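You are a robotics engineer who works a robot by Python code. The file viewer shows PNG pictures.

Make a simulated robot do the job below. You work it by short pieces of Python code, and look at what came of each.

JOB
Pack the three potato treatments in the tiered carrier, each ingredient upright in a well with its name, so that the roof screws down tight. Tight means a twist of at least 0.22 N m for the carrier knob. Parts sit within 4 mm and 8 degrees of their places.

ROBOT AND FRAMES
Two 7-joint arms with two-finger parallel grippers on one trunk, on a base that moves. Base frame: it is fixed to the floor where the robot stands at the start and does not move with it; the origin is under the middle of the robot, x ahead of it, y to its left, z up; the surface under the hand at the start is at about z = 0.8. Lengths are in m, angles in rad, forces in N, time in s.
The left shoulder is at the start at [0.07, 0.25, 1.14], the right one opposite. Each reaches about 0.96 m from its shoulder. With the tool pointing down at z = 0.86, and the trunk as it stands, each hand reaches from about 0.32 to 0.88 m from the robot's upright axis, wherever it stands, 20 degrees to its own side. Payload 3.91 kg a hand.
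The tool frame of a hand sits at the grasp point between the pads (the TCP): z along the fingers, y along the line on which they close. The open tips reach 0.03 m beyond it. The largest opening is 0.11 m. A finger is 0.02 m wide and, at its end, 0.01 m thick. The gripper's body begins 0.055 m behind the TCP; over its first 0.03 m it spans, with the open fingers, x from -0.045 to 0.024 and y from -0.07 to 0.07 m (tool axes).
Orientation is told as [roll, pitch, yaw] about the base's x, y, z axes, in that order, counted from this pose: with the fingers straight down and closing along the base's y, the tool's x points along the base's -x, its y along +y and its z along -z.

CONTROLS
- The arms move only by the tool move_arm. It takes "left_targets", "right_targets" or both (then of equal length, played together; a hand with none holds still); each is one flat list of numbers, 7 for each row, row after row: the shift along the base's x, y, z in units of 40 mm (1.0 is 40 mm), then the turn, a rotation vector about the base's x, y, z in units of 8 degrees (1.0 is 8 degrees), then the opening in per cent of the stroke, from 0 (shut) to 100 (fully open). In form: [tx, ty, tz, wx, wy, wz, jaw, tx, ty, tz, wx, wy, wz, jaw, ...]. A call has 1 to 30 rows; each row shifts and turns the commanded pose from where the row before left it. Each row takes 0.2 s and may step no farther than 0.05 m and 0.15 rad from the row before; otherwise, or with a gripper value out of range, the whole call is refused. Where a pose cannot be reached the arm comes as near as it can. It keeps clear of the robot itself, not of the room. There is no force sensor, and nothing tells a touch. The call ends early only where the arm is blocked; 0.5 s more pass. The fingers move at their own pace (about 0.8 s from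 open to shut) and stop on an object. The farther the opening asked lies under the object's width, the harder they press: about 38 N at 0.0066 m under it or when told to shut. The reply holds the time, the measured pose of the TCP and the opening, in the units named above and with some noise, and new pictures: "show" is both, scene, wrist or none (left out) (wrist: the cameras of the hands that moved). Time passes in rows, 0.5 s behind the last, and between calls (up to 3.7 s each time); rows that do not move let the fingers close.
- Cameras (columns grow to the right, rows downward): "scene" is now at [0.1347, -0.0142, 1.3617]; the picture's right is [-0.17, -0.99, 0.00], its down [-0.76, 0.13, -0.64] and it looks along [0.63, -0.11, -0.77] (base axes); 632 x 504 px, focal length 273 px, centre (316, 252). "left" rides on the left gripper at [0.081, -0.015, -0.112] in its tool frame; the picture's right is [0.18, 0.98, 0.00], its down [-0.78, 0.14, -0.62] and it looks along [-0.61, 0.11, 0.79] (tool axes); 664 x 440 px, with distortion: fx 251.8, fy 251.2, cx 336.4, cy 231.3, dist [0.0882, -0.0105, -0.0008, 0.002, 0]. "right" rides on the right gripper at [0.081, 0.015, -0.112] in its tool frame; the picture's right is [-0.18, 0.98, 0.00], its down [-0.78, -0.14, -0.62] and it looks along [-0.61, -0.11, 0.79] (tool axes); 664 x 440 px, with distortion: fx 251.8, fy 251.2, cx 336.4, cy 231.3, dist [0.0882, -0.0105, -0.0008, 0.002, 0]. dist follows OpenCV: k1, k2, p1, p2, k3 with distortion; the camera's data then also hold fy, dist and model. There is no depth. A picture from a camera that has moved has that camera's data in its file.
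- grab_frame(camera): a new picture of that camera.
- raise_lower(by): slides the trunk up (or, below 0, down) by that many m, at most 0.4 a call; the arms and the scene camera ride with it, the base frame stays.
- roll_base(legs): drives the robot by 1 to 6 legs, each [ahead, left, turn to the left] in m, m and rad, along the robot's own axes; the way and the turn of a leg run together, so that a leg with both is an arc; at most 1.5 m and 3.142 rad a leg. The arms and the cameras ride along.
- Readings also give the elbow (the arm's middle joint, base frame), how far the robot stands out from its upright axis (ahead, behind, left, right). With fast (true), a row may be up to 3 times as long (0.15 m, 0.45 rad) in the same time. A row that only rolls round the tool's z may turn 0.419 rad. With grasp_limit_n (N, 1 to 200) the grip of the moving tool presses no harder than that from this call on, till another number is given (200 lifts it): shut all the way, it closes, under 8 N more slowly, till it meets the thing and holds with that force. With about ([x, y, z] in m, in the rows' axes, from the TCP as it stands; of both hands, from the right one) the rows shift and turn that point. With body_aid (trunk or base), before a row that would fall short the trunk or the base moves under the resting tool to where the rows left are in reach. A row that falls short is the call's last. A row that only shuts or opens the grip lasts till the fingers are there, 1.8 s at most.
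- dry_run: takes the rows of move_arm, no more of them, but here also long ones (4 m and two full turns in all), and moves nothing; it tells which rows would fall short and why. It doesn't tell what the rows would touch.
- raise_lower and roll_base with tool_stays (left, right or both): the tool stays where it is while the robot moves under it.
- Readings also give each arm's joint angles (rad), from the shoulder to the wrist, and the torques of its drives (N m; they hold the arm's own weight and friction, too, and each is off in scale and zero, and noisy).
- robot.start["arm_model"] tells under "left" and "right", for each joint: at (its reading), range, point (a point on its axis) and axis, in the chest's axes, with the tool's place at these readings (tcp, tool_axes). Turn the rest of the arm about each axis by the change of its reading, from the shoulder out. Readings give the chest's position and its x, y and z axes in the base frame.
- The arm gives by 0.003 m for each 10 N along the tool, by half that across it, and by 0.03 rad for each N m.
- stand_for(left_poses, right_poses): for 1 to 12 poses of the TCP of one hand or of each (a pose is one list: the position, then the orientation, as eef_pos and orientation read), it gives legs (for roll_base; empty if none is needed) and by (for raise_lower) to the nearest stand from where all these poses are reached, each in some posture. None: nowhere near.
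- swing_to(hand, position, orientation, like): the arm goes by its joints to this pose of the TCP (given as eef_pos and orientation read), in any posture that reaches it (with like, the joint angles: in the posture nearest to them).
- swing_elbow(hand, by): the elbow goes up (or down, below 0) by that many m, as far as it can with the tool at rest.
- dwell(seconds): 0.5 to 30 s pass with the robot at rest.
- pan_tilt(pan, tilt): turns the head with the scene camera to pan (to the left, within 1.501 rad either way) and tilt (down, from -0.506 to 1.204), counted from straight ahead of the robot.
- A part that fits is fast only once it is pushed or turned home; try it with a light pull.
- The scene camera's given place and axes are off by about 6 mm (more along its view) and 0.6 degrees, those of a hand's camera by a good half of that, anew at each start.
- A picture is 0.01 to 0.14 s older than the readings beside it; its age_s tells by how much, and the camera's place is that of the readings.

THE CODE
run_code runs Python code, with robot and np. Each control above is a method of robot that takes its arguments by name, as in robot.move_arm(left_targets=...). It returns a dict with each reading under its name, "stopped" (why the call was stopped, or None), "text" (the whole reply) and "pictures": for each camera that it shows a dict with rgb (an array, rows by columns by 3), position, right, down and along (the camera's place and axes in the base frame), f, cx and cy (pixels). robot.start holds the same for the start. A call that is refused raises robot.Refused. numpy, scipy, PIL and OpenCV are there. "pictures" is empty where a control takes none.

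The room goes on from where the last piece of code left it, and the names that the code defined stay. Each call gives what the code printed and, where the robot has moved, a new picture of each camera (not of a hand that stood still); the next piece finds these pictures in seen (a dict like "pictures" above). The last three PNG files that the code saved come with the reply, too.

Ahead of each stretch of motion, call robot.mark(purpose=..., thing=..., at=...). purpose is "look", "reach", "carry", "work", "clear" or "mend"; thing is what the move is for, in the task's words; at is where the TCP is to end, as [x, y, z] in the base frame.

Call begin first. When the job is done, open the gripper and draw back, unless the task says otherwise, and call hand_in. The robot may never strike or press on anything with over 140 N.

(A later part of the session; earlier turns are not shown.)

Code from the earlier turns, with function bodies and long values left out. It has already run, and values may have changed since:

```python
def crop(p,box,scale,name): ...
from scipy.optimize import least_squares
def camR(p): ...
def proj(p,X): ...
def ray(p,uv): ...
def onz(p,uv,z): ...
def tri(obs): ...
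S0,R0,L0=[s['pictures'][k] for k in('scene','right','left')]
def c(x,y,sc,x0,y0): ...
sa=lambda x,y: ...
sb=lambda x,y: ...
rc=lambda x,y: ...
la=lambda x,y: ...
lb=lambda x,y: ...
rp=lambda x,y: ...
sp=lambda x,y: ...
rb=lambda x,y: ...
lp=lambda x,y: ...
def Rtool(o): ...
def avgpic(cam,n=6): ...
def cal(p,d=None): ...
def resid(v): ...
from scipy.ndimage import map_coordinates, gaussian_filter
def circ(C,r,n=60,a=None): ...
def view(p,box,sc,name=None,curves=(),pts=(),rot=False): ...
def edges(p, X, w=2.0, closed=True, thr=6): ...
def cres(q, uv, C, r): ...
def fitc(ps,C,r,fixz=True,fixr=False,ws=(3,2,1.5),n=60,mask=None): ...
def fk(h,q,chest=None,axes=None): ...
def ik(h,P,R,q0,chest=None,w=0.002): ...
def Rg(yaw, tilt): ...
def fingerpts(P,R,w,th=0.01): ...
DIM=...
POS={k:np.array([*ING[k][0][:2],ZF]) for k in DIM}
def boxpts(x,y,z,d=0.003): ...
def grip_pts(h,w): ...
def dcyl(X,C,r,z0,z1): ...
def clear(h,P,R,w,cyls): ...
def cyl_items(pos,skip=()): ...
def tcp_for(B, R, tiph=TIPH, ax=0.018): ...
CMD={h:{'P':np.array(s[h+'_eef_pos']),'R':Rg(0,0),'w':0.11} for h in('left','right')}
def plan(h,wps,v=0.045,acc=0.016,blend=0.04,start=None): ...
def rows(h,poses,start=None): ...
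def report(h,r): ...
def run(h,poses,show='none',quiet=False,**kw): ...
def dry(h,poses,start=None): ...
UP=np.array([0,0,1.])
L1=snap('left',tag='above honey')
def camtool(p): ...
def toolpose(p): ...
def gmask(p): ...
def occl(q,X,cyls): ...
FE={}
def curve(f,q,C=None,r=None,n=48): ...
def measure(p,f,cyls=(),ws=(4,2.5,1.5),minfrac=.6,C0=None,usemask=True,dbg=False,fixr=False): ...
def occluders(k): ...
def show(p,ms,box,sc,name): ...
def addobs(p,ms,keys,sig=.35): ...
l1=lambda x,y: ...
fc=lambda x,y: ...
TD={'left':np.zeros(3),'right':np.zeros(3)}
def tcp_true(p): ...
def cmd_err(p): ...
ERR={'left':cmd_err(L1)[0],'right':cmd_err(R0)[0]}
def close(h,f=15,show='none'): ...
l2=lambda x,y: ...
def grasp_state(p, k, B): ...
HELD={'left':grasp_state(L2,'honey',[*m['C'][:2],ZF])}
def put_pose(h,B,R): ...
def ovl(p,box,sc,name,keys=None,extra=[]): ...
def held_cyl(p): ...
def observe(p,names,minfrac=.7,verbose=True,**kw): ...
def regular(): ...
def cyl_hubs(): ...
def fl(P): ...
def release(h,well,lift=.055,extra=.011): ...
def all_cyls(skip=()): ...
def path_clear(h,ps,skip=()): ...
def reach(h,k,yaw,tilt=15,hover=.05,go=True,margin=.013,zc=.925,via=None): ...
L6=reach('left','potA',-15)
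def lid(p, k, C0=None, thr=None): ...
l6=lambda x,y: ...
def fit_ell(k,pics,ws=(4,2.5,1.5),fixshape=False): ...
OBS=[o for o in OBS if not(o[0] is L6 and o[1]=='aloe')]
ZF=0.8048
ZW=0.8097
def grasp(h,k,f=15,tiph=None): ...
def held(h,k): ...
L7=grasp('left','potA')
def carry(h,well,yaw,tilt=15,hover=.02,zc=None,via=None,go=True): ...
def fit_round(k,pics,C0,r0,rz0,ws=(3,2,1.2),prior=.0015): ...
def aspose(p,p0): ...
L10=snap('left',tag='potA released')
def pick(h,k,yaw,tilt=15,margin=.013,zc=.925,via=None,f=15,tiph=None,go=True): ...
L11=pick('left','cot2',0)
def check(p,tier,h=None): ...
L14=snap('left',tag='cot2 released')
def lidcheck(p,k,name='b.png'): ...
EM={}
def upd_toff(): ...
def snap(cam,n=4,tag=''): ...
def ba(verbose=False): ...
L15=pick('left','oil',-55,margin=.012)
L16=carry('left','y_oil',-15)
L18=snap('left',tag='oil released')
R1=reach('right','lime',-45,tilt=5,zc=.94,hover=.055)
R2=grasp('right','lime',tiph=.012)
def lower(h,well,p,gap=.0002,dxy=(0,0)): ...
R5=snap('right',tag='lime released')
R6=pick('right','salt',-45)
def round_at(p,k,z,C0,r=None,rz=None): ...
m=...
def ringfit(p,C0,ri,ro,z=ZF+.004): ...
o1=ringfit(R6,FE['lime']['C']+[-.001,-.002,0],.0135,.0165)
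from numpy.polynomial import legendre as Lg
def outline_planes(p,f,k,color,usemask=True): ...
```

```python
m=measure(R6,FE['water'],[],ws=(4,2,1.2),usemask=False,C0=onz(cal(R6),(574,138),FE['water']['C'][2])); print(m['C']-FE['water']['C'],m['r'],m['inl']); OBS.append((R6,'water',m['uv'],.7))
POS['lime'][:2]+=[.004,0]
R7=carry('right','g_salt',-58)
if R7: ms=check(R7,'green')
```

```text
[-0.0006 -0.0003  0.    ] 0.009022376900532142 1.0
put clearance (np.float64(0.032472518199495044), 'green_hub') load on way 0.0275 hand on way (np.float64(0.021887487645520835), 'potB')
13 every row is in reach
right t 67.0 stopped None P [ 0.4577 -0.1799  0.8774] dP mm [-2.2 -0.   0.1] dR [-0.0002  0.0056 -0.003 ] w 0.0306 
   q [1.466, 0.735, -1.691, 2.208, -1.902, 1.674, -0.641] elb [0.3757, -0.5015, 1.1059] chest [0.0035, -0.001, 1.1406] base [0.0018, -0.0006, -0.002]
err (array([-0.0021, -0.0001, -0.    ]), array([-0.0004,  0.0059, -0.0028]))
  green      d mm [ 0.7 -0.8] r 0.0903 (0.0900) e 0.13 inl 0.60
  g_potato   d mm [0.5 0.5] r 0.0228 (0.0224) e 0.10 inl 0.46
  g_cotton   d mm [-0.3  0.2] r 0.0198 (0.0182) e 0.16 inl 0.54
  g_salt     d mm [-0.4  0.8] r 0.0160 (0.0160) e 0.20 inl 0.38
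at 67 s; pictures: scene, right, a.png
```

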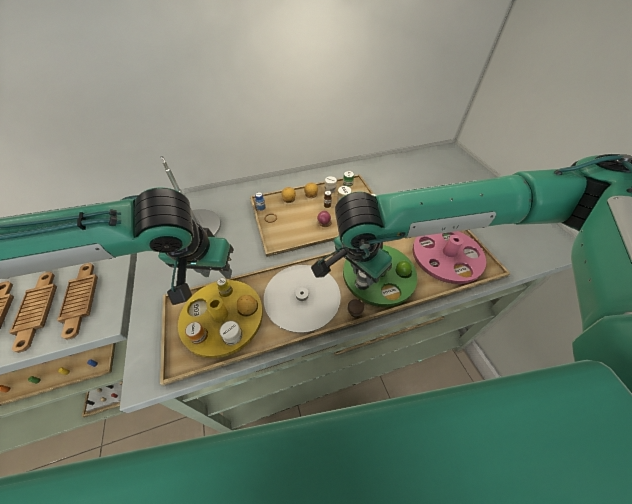

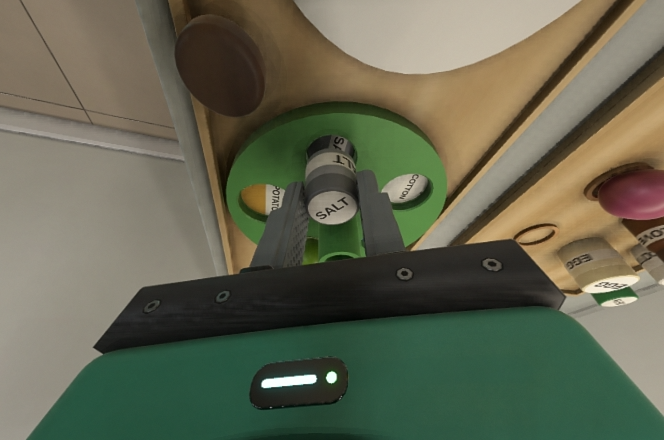

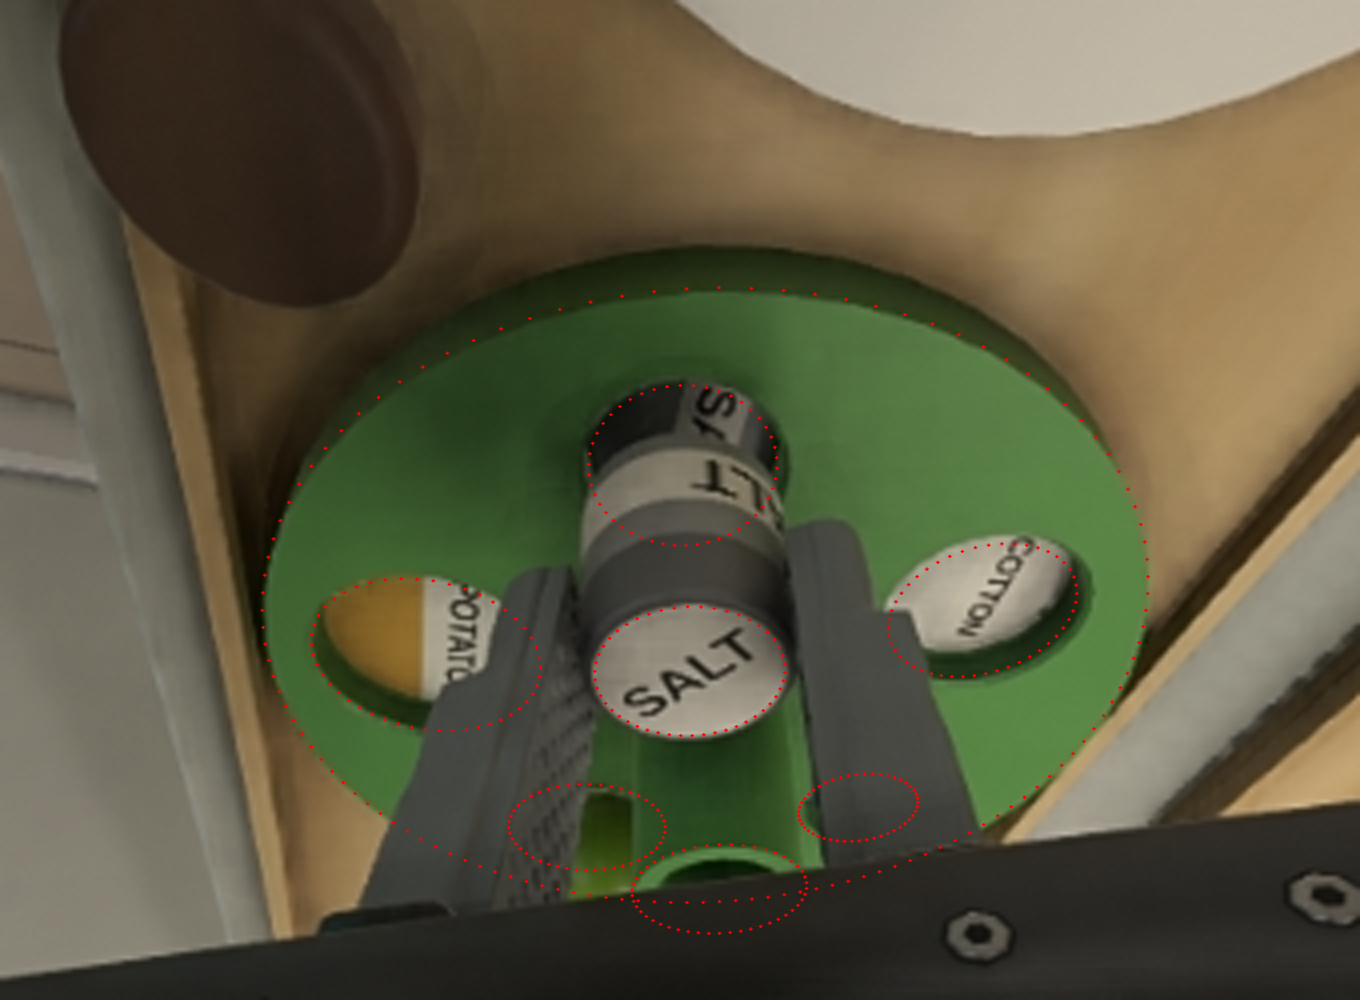

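```python
FE['g_cotton']['r']=.0203; FE['g_salt']['r']=.0175; FE['g_potato']['r']=.023; FE['y_honey']['r']=.018
addobs(R7,ms,['green'],.6); addobs(R7,ms,['g_potato','g_cotton'],1.2)
R8=lower('right','g_salt',R7)
release('right','g_salt'); R9=snap('right',tag='salt released'); lidcheck(R9,'salt')
m=observe(R9,['green','green_hub','g_potato','g_cotton'],.5,ws=(3,1.5,1)); addobs(R9,m,['green','green_hub'],.6); addobs(R9,m,['g_potato','g_cotton'],1.2)
ba(['green','water']); regular()
def reset_err(h): ERR[h]=EM[h]+CMD[h]['R']@TD[h]
reset_err('right'); DIM['water']=(.013,FE['water']['C'][2]-ZF)
R10=pick('right','water',-5)
```

```text
move mm [  0.4   0.1 -18.8] held higher by 0.0
right t 68.0 stopped None P [ 0.4592 -0.1801  0.859 ] dP mm [-1.1 -0.3  0.5] dR [-0.0007  0.0064 -0.0033] w 0.0306 
   q [1.464, 0.726, -1.733, 2.194, -1.927, 1.641, -0.635] elb [0.3768, -0.4988, 1.1014] chest [0.0042, -0.0004, 1.1356] base [0.0018, -0.0006, -0.002]
base vs well mm [ 0.3 -0.1  0.5]
salt lid vs expected mm [-0. -0.  0.] r 0.0141 inl 1.00
  green      d mm [-0.1 -1.8] r 0.0905 (0.0900) e 0.12 inl 0.65
  green_hub  d mm [-0.2 -1.8] r 0.0165 (0.0165) e 0.11 inl 0.69
  g_potato   d mm [-0.5 -0.8] r 0.0229 (0.0230) e 0.13 inl 0.67
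  g_cotton   d mm [-0.7 -0.8] r 0.0198 (0.0203) e 0.09 inl 0.52
scene [ 0.0022 -0.0011 -0.0106 -0.0045 -0.0008  0.0002] sd [0.0017 0.0015 0.001  0.0022 0.0024 0.0015]
left [ 0.0021 -0.0025 -0.0031  0.0019  0.0027 -0.0045] sd [0.0005 0.0007 0.0006 0.0017 0.0016 0.0014]
right [ 0.0025  0.0024  0.0041 -0.0012 -0.0019  0.0012] sd [0.0005 0.0007 0.0007 0.0019 0.0015 0.0014]
tool shift {'left': array([-0.0001,  0.0001, -0.0002]), 'right': array([-0.0001, -0.0001,  0.0001])} finger [-0.0004  0.0011 -0.0002] rms 0.47
green      [ 0.4867 -0.2376  0.8192] [0.5 0.5 0.8]
water      [0.7872 0.04   0.8586] [4.3 0.5 3.2]
outliers [('above honey', 'tray_nl', array([1.1, 2.7])), ('cot2 held', 'tray_nl', array([ 1.2, -2.4]))]
green [ 0.4867 -0.2376  0.8192] rho 0.0588 phase -171.7 [0.4 0.6 0.4 0.7]
pink [ 0.5152 -0.4356  0.8192] rho 0.0592 phase -171.6 [0.9 1.1 0.5 0.5]
yellow [0.4364 0.144  0.8193] rho 0.0591 phase -81.6 [0.1 0.3 0.2 0.3 0.4]
grasp clearance (np.float64(0.03608471187853694), 'potB') path (np.float64(0.03608471187853694), 'potB')
14 every row is in reach
right t 74.6 stopped None P [0.7829 0.0396 0.8522] dP mm [-1.3 -1.  -0.2] dR [-0.0027  0.002  -0.0015] w 0.0257 
   q [1.454, -0.047, -1.646, 0.77, -1.82, 1.283, -2.185] elb [0.4667, -0.2108, 1.0868] chest [0.0053, 0.0008, 1.1364] base [0.0018, -0.0006, -0.002]
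err (array([-0.0017, -0.0009,  0.0002]), array([-0.0034,  0.0028, -0.0021]))
in hand d mm [-0.1 -0.9  0. ] r 0.0089 inl 1.00
tool y offset mm -0.2
at 75 s; pictures: scene, right, b.png, a.png
```

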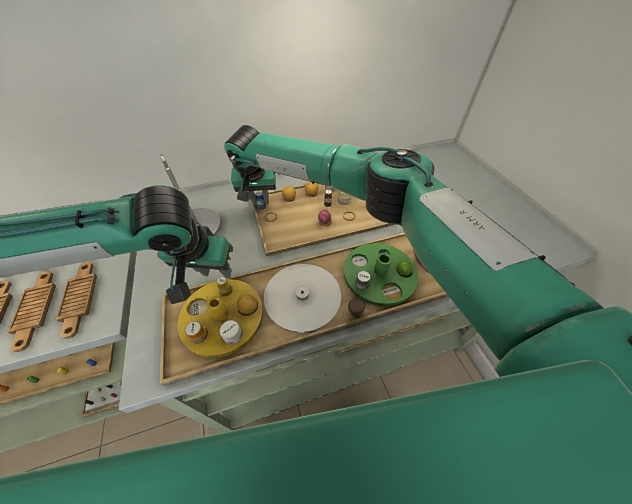

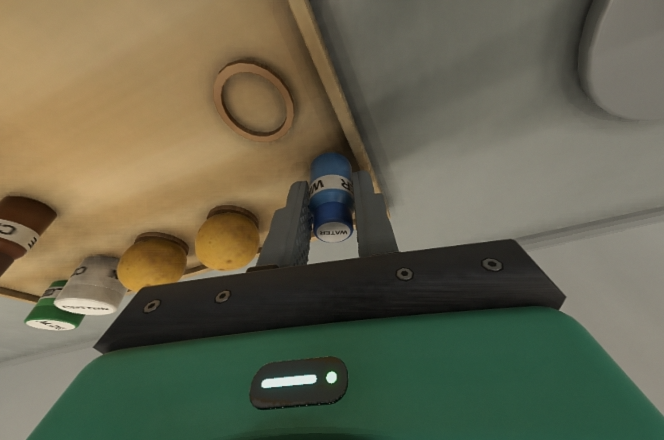

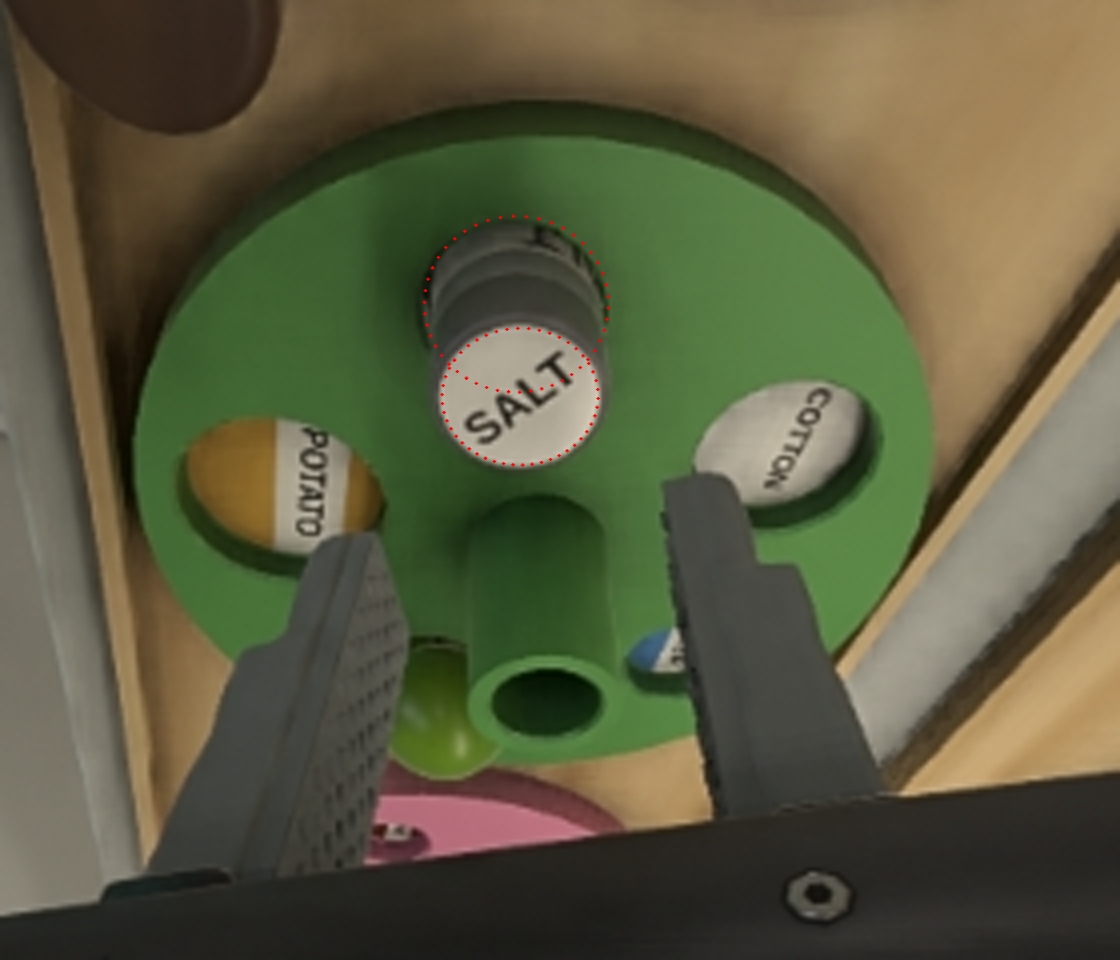

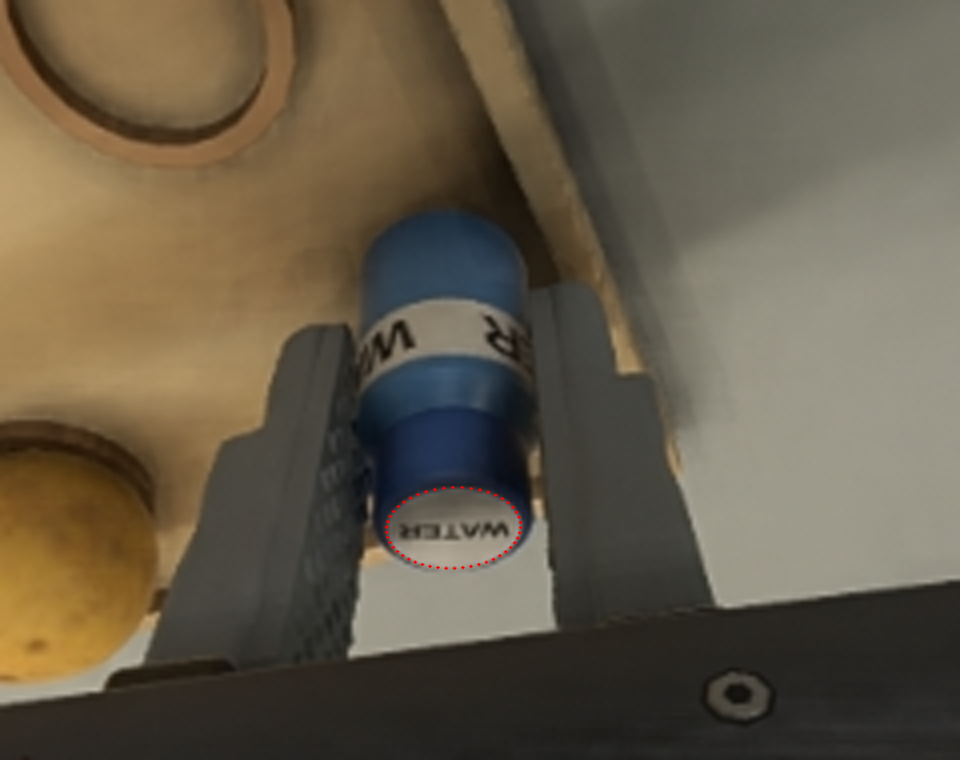

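```python
print(FE['oil']['C'],FE['water']['C'])
Pt,Rt=tcp_true(R10); B=Pt+Rt@HELD['right']['b']
view(R10,(290,140,380,255),7,'c.png',[circ(B+UP*.0018,.013,40)])
for k in('aloe','cot3'):
    m=measure(R10,FE[k],[],ws=(3,2,1.2),usemask=False); print(k,np.round((m['C']-FE[k]['C'])*1000,1),round(m['r'],4),m['inl']); OBS.append((R10,k,m['uv'],.7))
reset_err('right')
R11=carry('right','g_water',-22)
if R11: ms=check(R11,'green')
```

```text
[ 0.7439 -0.0988  0.858 ] [0.7872 0.04   0.8586]
aloe [ 0.1 -0.9  0. ] 0.0155 0.9791666666666666
cot3 [-0.1 -2.3  0. ] 0.0188 0.9791666666666666
put clearance (np.float64(0.015378802323385893), 'lime') load on way 0.0295 hand on way (np.float64(0.02609197199203997), 'lime')
15 every row is in reach
right t 78.6 stopped None P [ 0.5359 -0.2651  0.8776] dP mm [-0.2 -2.   0.5] dR [-0.0037  0.0013 -0.0011] w 0.0257 
   q [1.497, 0.965, -1.702, 2.084, -1.972, 1.417, -1.585] elb [0.3136, -0.567, 1.1185] chest [0.0043, -0.0002, 1.14] base [0.0018, -0.0006, -0.002]
err (array([-0.0007, -0.0012,  0.0006]), array([-0.0034,  0.0006, -0.0013]))
  green_hub  d mm [-0.6 -0.4] r 0.0166 (0.0165) e 0.12 inl 0.67
  g_cotton   d mm [ 0.  -0.1] r 0.0209 (0.0203) e 0.20 inl 0.71
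at 79 s; pictures: scene, right, c.png, a.png
```

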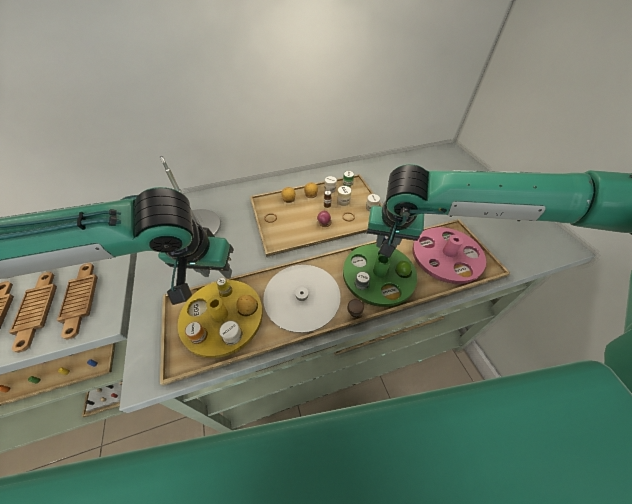

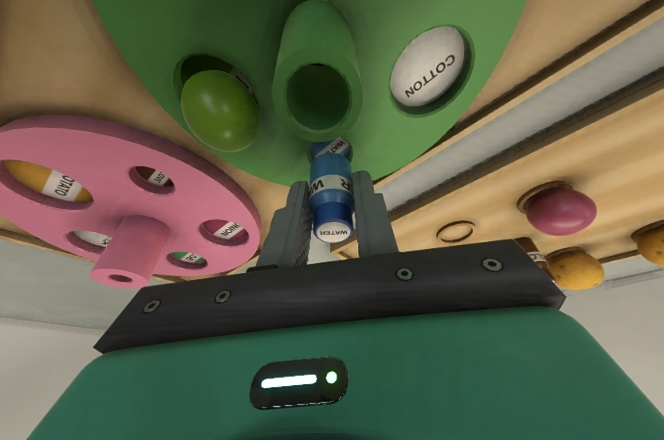

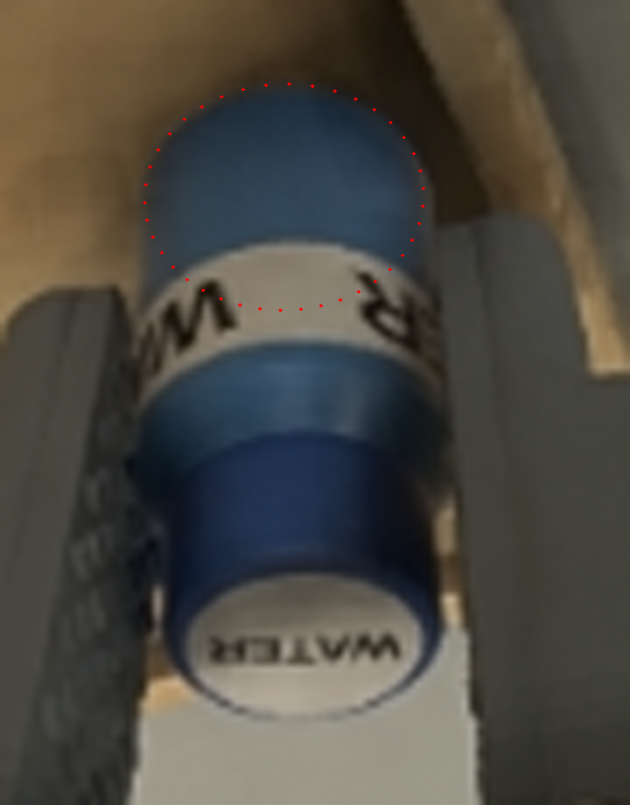

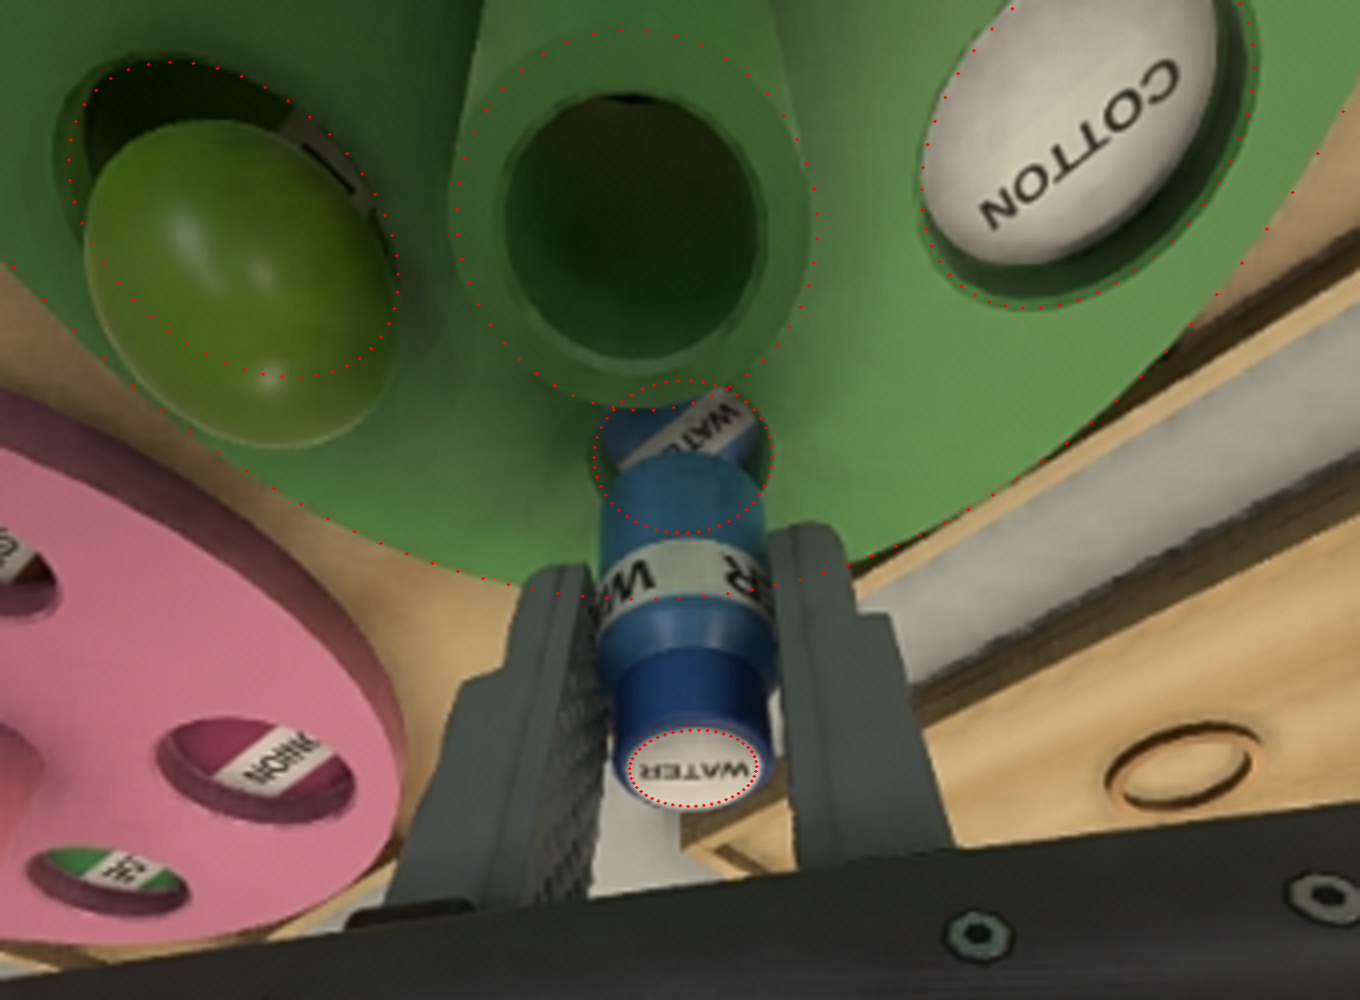

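```python
addobs(R11,ms,['green_hub'],.6); addobs(R11,ms,['g_cotton'],1.2)
m=observe(R11,['p_onion','p_iodine','p_potato','p_aloe','pink'],.6,ws=(3,1.5,1)); addobs(R11,m,list(m),.9)
R12=lower('right','g_water',R11,dxy=np.array([-.0003,-.0003]))
release('right','g_water'); R13=snap('right',tag='water released'); lidcheck(R13,'water')
f=fit_round('lime',[(p,False) for p in(R5,R11,R12,R13)],FE['g_lime']['C']+[.004,0,.009],.0182,.019,ws=(5,3,2,1.2))
print('lime - well',np.round((f['C']-FE['g_lime']['C'])*1000,1))
view(R13,(140,20,330,180),6,'a.png',[curve(f,cal(R13)),curve(FE['g_lime'],cal(R13))])
C=FE['lime']['C']
_=view(R13,(400,190,520,270),10,'c.png',[circ([C[0]-.003,C[1]-.002,ZF+.004],r_) for r_ in(.0152,.0184)])
```

```text
p_onion    d mm [-0.6  0.6] r 0.0207 (0.0211) e 0.13 inl 0.94
  p_iodine   d mm [-0.3  0.6] r 0.0128 (0.0131) e 0.11 inl 0.94
  p_potato   d mm [-0.3  0.9] r 0.0226 (0.0229) e 0.13 inl 0.79
  p_aloe     d mm [-0.6  0.7] r 0.0182 (0.0185) e 0.13 inl 0.71
move mm [ -1.1   0.9 -20. ] held higher by 0.0
right t 79.6 stopped None P [ 0.5346 -0.2639  0.8576] dP mm [-0.4 -1.7  0.5] dR [-0.0044 -0.0006 -0.0011] w 0.0257 
   q [1.463, 0.96, -1.717, 2.079, -2.012, 1.393, -1.571] elb [0.3158, -0.5686, 1.1095] chest [0.0043, -0.0002, 1.14] base [0.0018, -0.0006, -0.002]
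base vs well mm [-0.6 -0.6  0.2]
water lid vs expected mm [-2.1  0.9  0. ] r 0.0090 inl 1.00
lime [ 0.4803 -0.2942  0.8295] r 0.0184 rz 0.0194 views 4 e 0.47
lime - well [ 3.5  1.5 10.3]
at 81 s; pictures: scene, right, b.png, a.png, c.png
```

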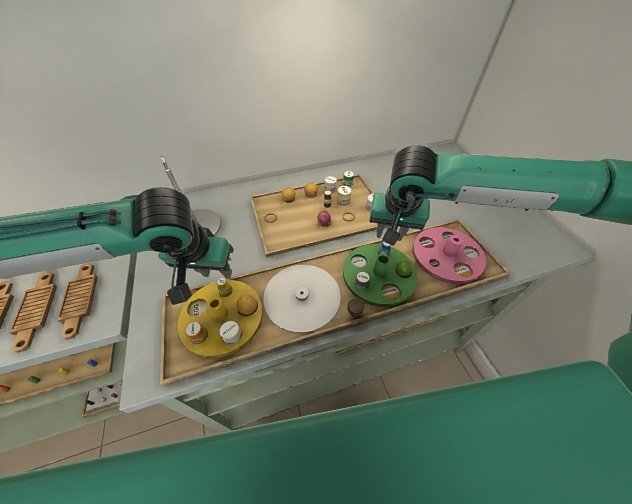

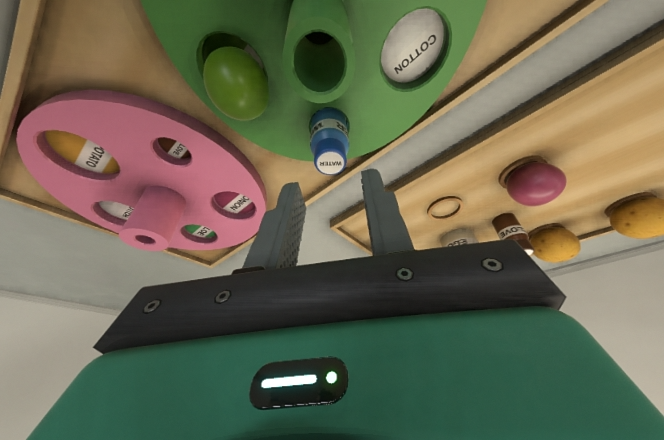

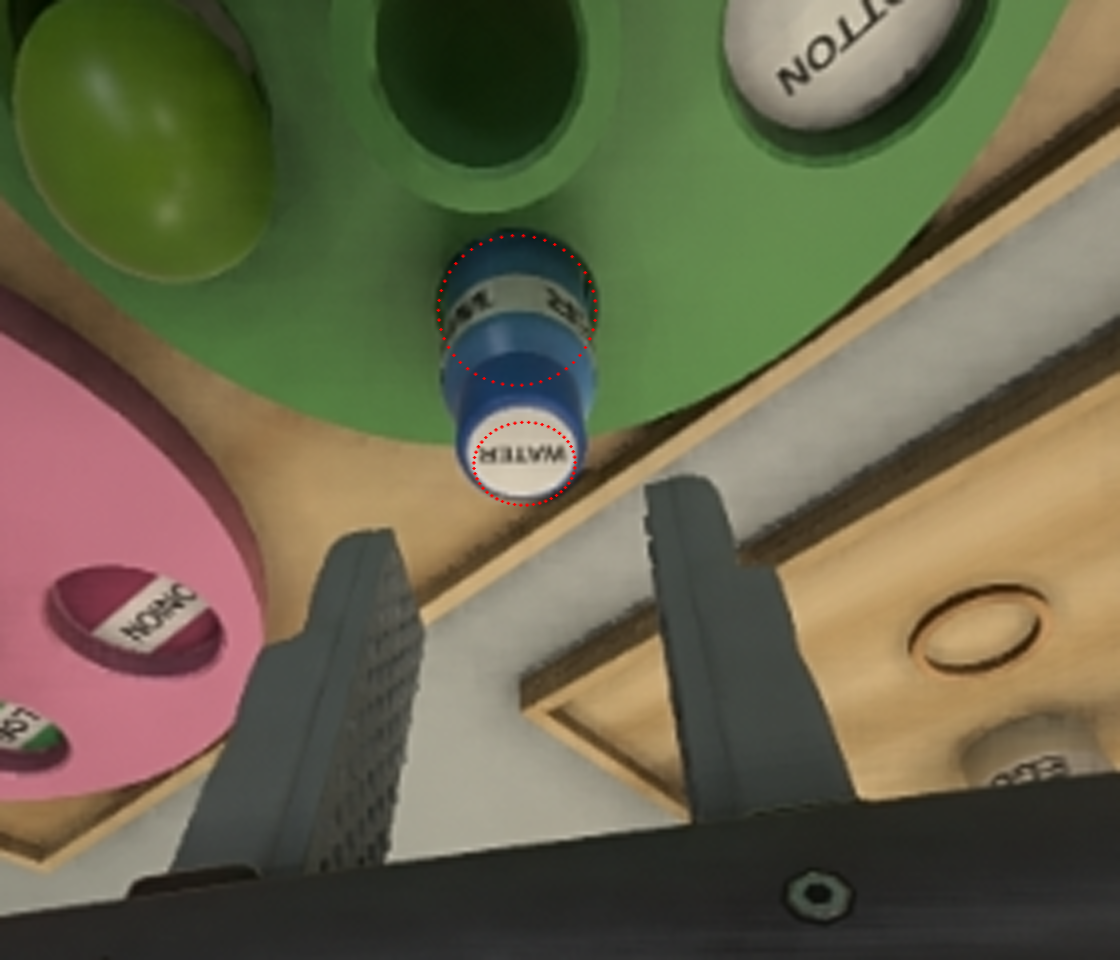

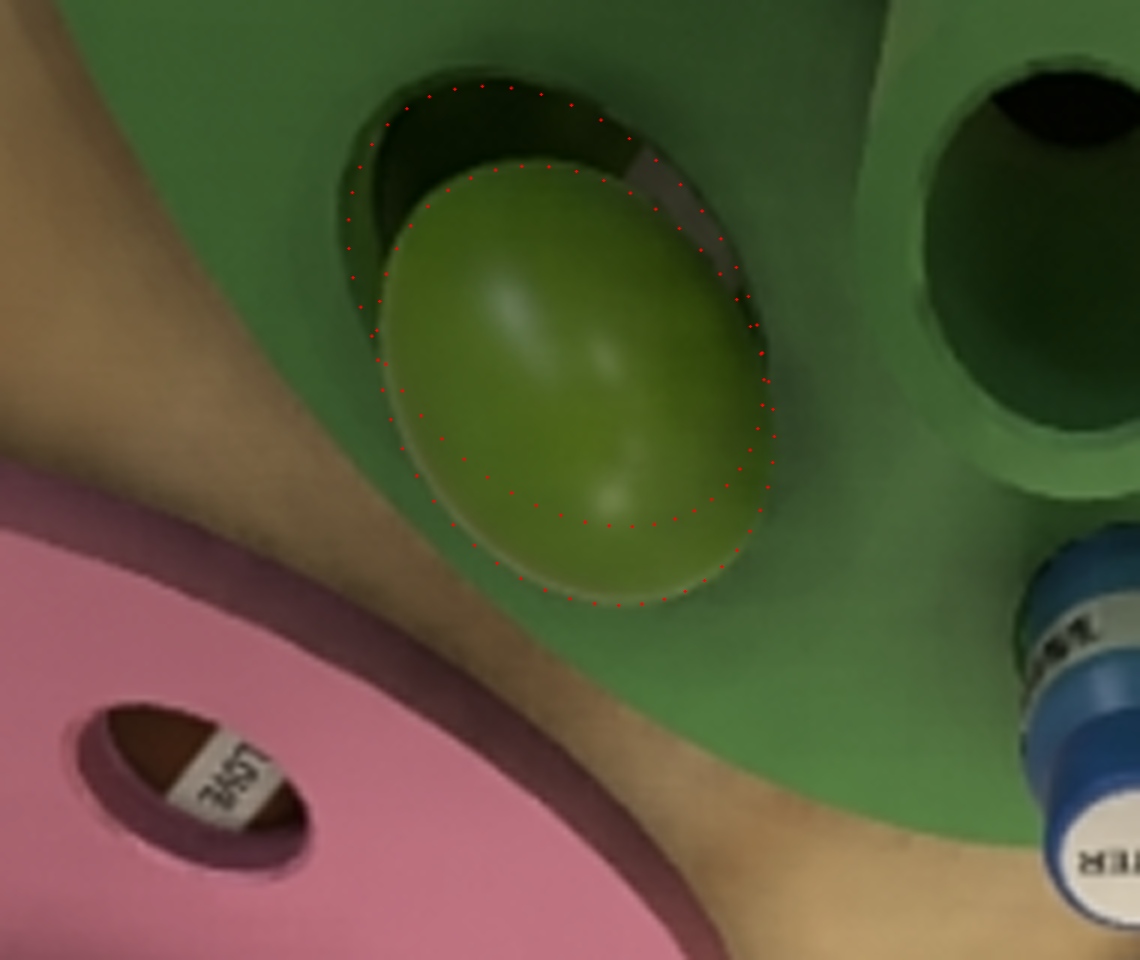

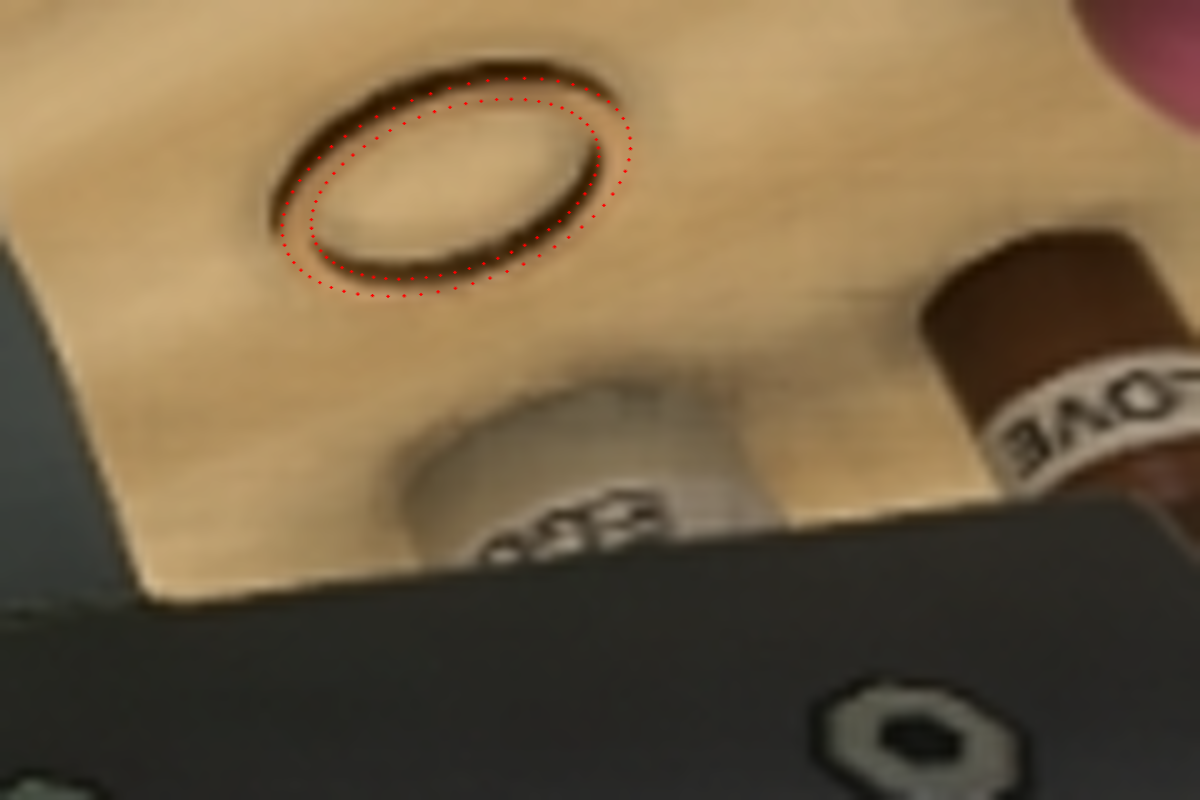

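```python
ZW=0.8090
m=observe(R13,['pink','p_onion','p_iodine','p_potato','pink_hub','green_hub','g_cotton'],.6,ws=(3,1.5,1)); addobs(R13,m,list(m),.8)
ba(['green','pink','aloe','cot3']); regular()
for k,r0 in {'potB':(.0218,.0213),'potC':(.0218,.0213),'onion':(.0197,.02)}.items():
    f=fit_round(k,[(p,True) for p in(L1,L6,L7,L11,L15,S0,R1,R2,R6,R10,R11,R13)],FE[k]['C'],*r0,ws=(3,2,1.2)); FE[k].update(f); POS[k][:2]=f['C'][:2]
reset_err('right')
R14=pick('right','potB',-5,tiph=.0155)
```

```text
pink       d mm [-0.1  0.7] r 0.0899 (0.0900) e 0.12 inl 0.75
  p_onion    d mm [-0.8  1.9] r 0.0207 (0.0211) e 0.12 inl 0.94
  p_iodine   d mm [-0.2  2. ] r 0.0128 (0.0131) e 0.12 inl 0.98
  p_potato   d mm [-0.2  2.5] r 0.0226 (0.0229) e 0.12 inl 0.98
  pink_hub   d mm [-0.1  1.1] r 0.0164 (0.0165) e 0.12 inl 0.98
  green_hub  d mm [-0.6  0.4] r 0.0165 (0.0165) e 0.12 inl 0.46
  g_cotton   d mm [-0.   0.5] r 0.0208 (0.0203) e 0.24 inl 0.77
scene [ 0.0024 -0.001  -0.0104 -0.0043 -0.0009 -0.    ] sd [0.0017 0.0015 0.001  0.0021 0.0024 0.0014]
left [ 0.002  -0.0026 -0.0031  0.002   0.0026 -0.0046] sd [0.0004 0.0007 0.0006 0.0017 0.0016 0.0013]
right [ 0.0025  0.0026  0.0046 -0.0008 -0.002   0.0006] sd [0.0004 0.0006 0.0006 0.0017 0.0014 0.0012]
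tool shift {'left': array([-0.0001,  0.    , -0.0002]), 'right': array([-0.0001, -0.0001,  0.0001])} finger [-0.0004  0.001  -0.0002] rms 0.46
aloe       [ 0.8613 -0.2523  0.844 ] [1.  1.1 1. ]
cot3       [ 0.8386 -0.1867  0.8455] [0.8 0.6 0.9]
green      [ 0.4868 -0.2379  0.8191] [0.4 0.4 0.8]
pink       [ 0.5155 -0.4358  0.819 ] [0.6 0.7 0.8]
outliers [('above honey', 'tray_nl', array([1.1, 2.9])), ('cot2 held', 'tray_nl', array([ 1.2, -2.4]))]
green [ 0.4868 -0.2379  0.8191] rho 0.0589 phase -171.8 [0.3 0.4 0.5 0.4]
pink [ 0.5155 -0.4358  0.819 ] rho 0.0591 phase -171.6 [0.9 0.9 0.7 0.7]
yellow [0.4365 0.1438 0.8191] rho 0.0591 phase -81.5 [0.1 0.2 0.2 0.3 0.4]
potB [ 0.8146 -0.0477  0.8261] r 0.0220 rz 0.0216 views 9 e 0.30
potC [ 0.8265 -0.1209  0.826 ] r 0.0225 rz 0.0219 views 8 e 0.39
onion [ 0.6945 -0.1375  0.8225] r 0.0197 rz 0.0206 views 11 e 0.43
grasp clearance (np.float64(0.009813244394454489), 'potC') path (np.float64(0.009813244394454489), 'potC')
13 every row is in reach
right t 85.9 stopped None P [ 0.8081 -0.0474  0.8506] dP mm [-1.9 -0.7  1.7] dR [-0.002  -0.001  -0.0003] w 0.042 
   q [1.447, 0.103, -1.632, 0.82, -1.813, 1.251, -2.286] elb [0.4689, -0.272, 1.0891] chest [0.0052, 0.0004, 1.14] base [0.0018, -0.0006, -0.002]
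err (array([-0.0017, -0.0008,  0.0012]), array([-0.0023, -0.0012,  0.0008]))
tool y offset mm 0.4
at 86 s; pictures: scene, right, a.png
```

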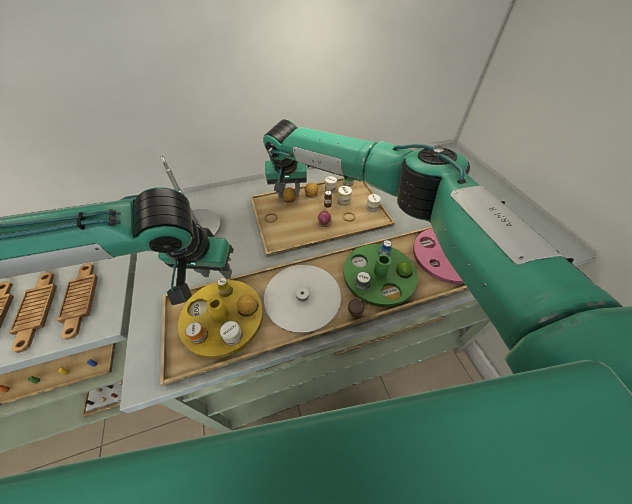

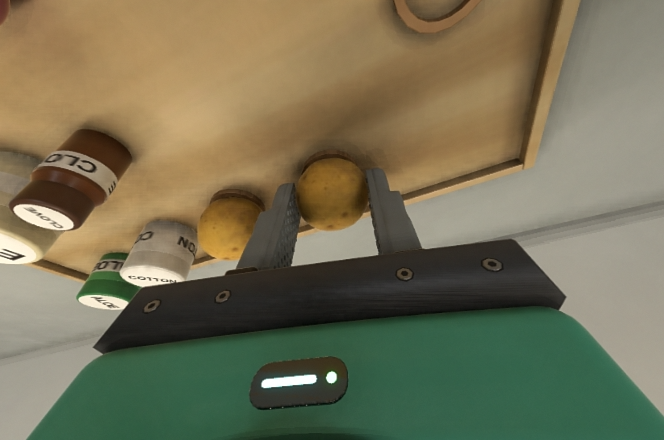

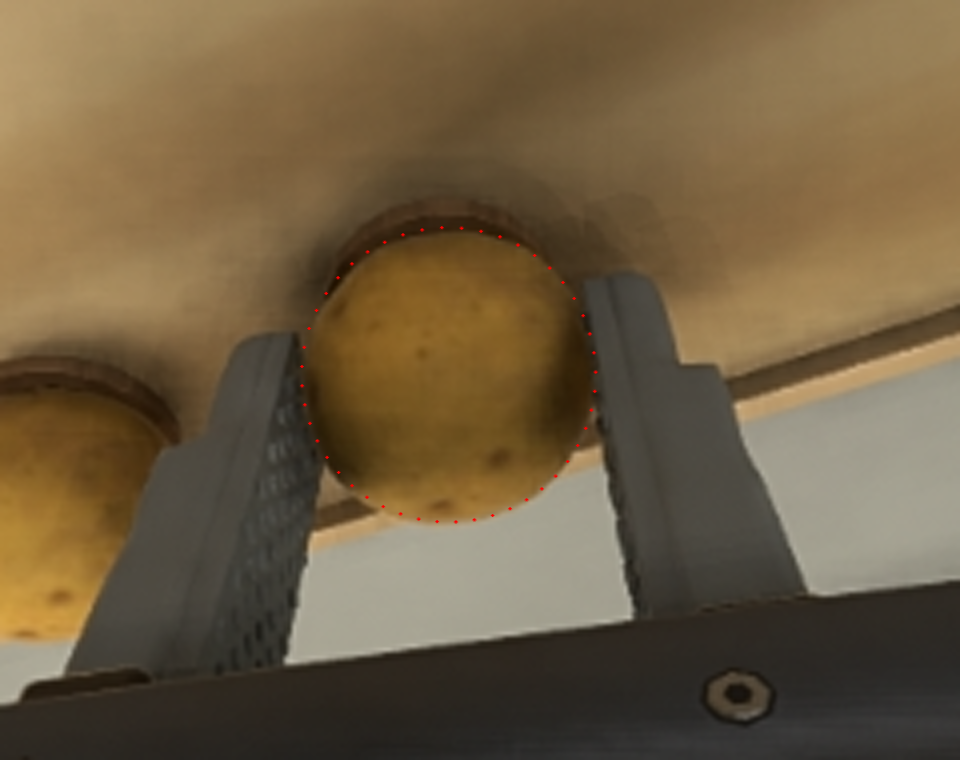

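```python
for k in('aloe','cot3','iodine'):
    m=measure(R14,FE[k],[],ws=(3,2,1.2),usemask=False)
    if m: print(k,np.round((m['C']-FE[k]['C'])*1000,1),round(m['r'],4),m['inl']); OBS.append((R14,k,m['uv'],.7))
reset_err('right')
R15=carry('right','g_potato',5)
if R15: ms=check(R15,'green')
```

```text
aloe [ 0.8 -0.4  0. ] 0.0156 0.8333333333333334
cot3 [ 0.6 -0.4  0. ] 0.0187 0.6458333333333334
iodine [ 0.4 -0.6  0. ] 0.0085 1.0
put clearance (np.float64(0.01921252981386625), 'salt') load on way 0.0178 hand on way (np.float64(0.017948887685409292), 'potC')
16 every row is in reach
right t 90.3 stopped None P [ 0.4235 -0.2469  0.8743] dP mm [-0.1 -0.6  0.5] dR [ 0.0007  0.0029 -0.    ] w 0.042 
   q [1.443, 1.115, -1.724, 2.414, -2.063, 1.356, -1.864] elb [0.2605, -0.5998, 1.1137] chest [0.0038, -0.0005, 1.1421] base [0.0018, -0.0006, -0.002]
err (array([-0.0005, -0.0006,  0.0008]), array([-0.0009,  0.0028, -0.0009]))
  green      d mm [-0.3  0.1] r 0.0900 (0.0900) e 0.12 inl 0.53
  g_potato   d mm [-0.6 -0.5] r 0.0234 (0.0230) e 0.21 inl 0.35
at 90 s; pictures: scene, right, a.png
```

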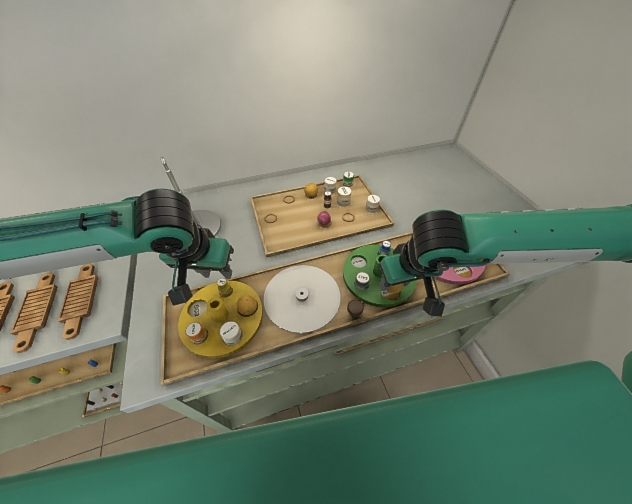

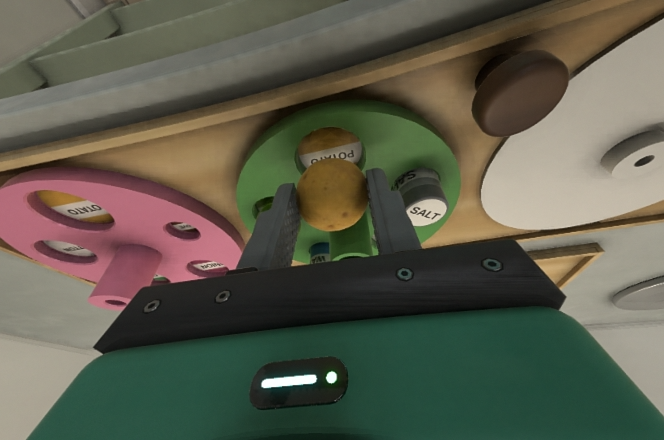

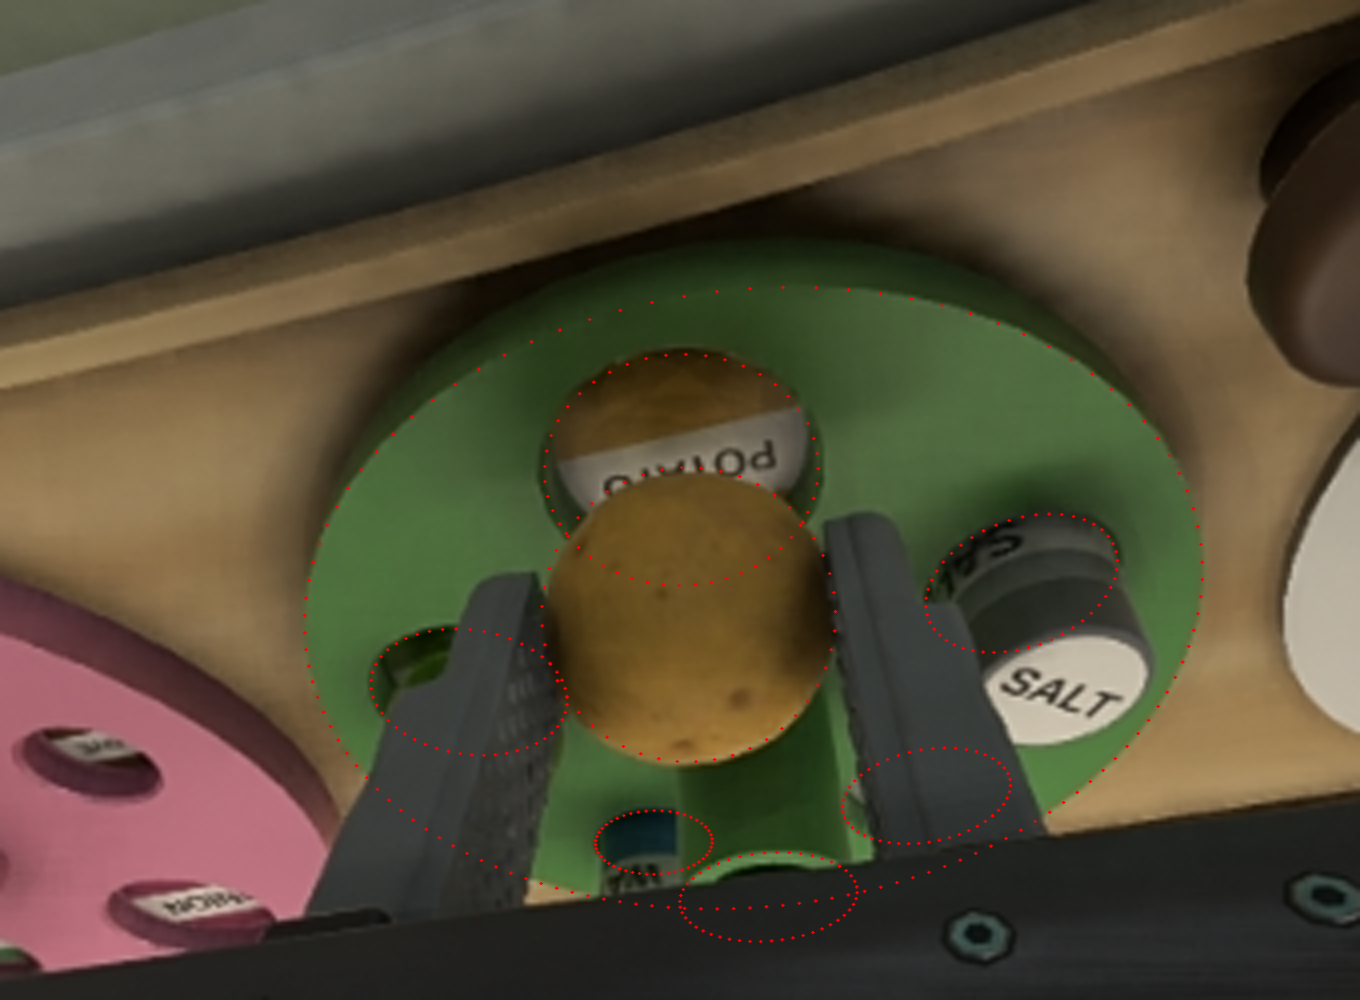

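```python
addobs(R15,ms,['green'],.6); m=observe(R15,['p_potato','p_cotton','p_iodine','knob'],.6,ws=(3,1.5,1)); addobs(R15,m,['p_potato','p_cotton','p_iodine'],.9)
R16=lower('right','g_potato',R15,dxy=np.array([-.0003,0]))
release('right','g_potato'); R17=snap('right',tag='potB released'); lidcheck(R17,'potB')
reset_err('right')
R18=pick('right','cot1',10)
```

```text
p_potato   d mm [-1.3  1.8] r 0.0226 (0.0229) e 0.13 inl 0.96
  p_cotton   d mm [-1.7  2. ] r 0.0195 (0.0203) e 0.14 inl 0.92
  p_iodine   d mm [-1.3  1.3] r 0.0126 (0.0131) e 0.15 inl 0.85
  knob       d mm [-1.1  1.1] r 0.0176 (0.0170) e 0.19 inl 0.44
move mm [ -1.1   0.  -20.1] held higher by 0.0
right t 91.3 stopped None P [ 0.4229 -0.2467  0.8537] dP mm [ 0.5 -0.4  0. ] dR [-0.0005  0.0058 -0.0003] w 0.042 
   q [1.398, 1.107, -1.747, 2.4, -2.124, 1.33, -1.852] elb [0.2613, -0.5971, 1.1029] chest [0.0038, -0.0005, 1.1422] base [0.0018, -0.0006, -0.002]
base vs well mm [-0.2  0.2 -0.2]
grasp clearance (np.float64(0.03559699614387349), 'egg') path (np.float64(0.026856814299317078), 'green_hub')
12 every row is in reach
right t 96.9 stopped None P [ 0.7242 -0.2952  0.8522] dP mm [-0.7 -0.4 -0.2] dR [0.0006 0.0019 0.0037] w 0.0367 
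   q [1.456, 0.757, -1.66, 1.408, -1.759, 1.157, -2.621] elb [0.3735, -0.5093, 1.1045] chest [0.0043, -0.0016, 1.1425] base [0.0018, -0.0006, -0.002]
err (array([-0.0006, -0.0001,  0.0001]), array([0.0001, 0.001 , 0.0047]))
in hand d mm [1.2 0.4 0. ] r 0.0184 inl 0.67
tool y offset mm -0.1
at 97 s; pictures: scene, right, b.png, a.png
```

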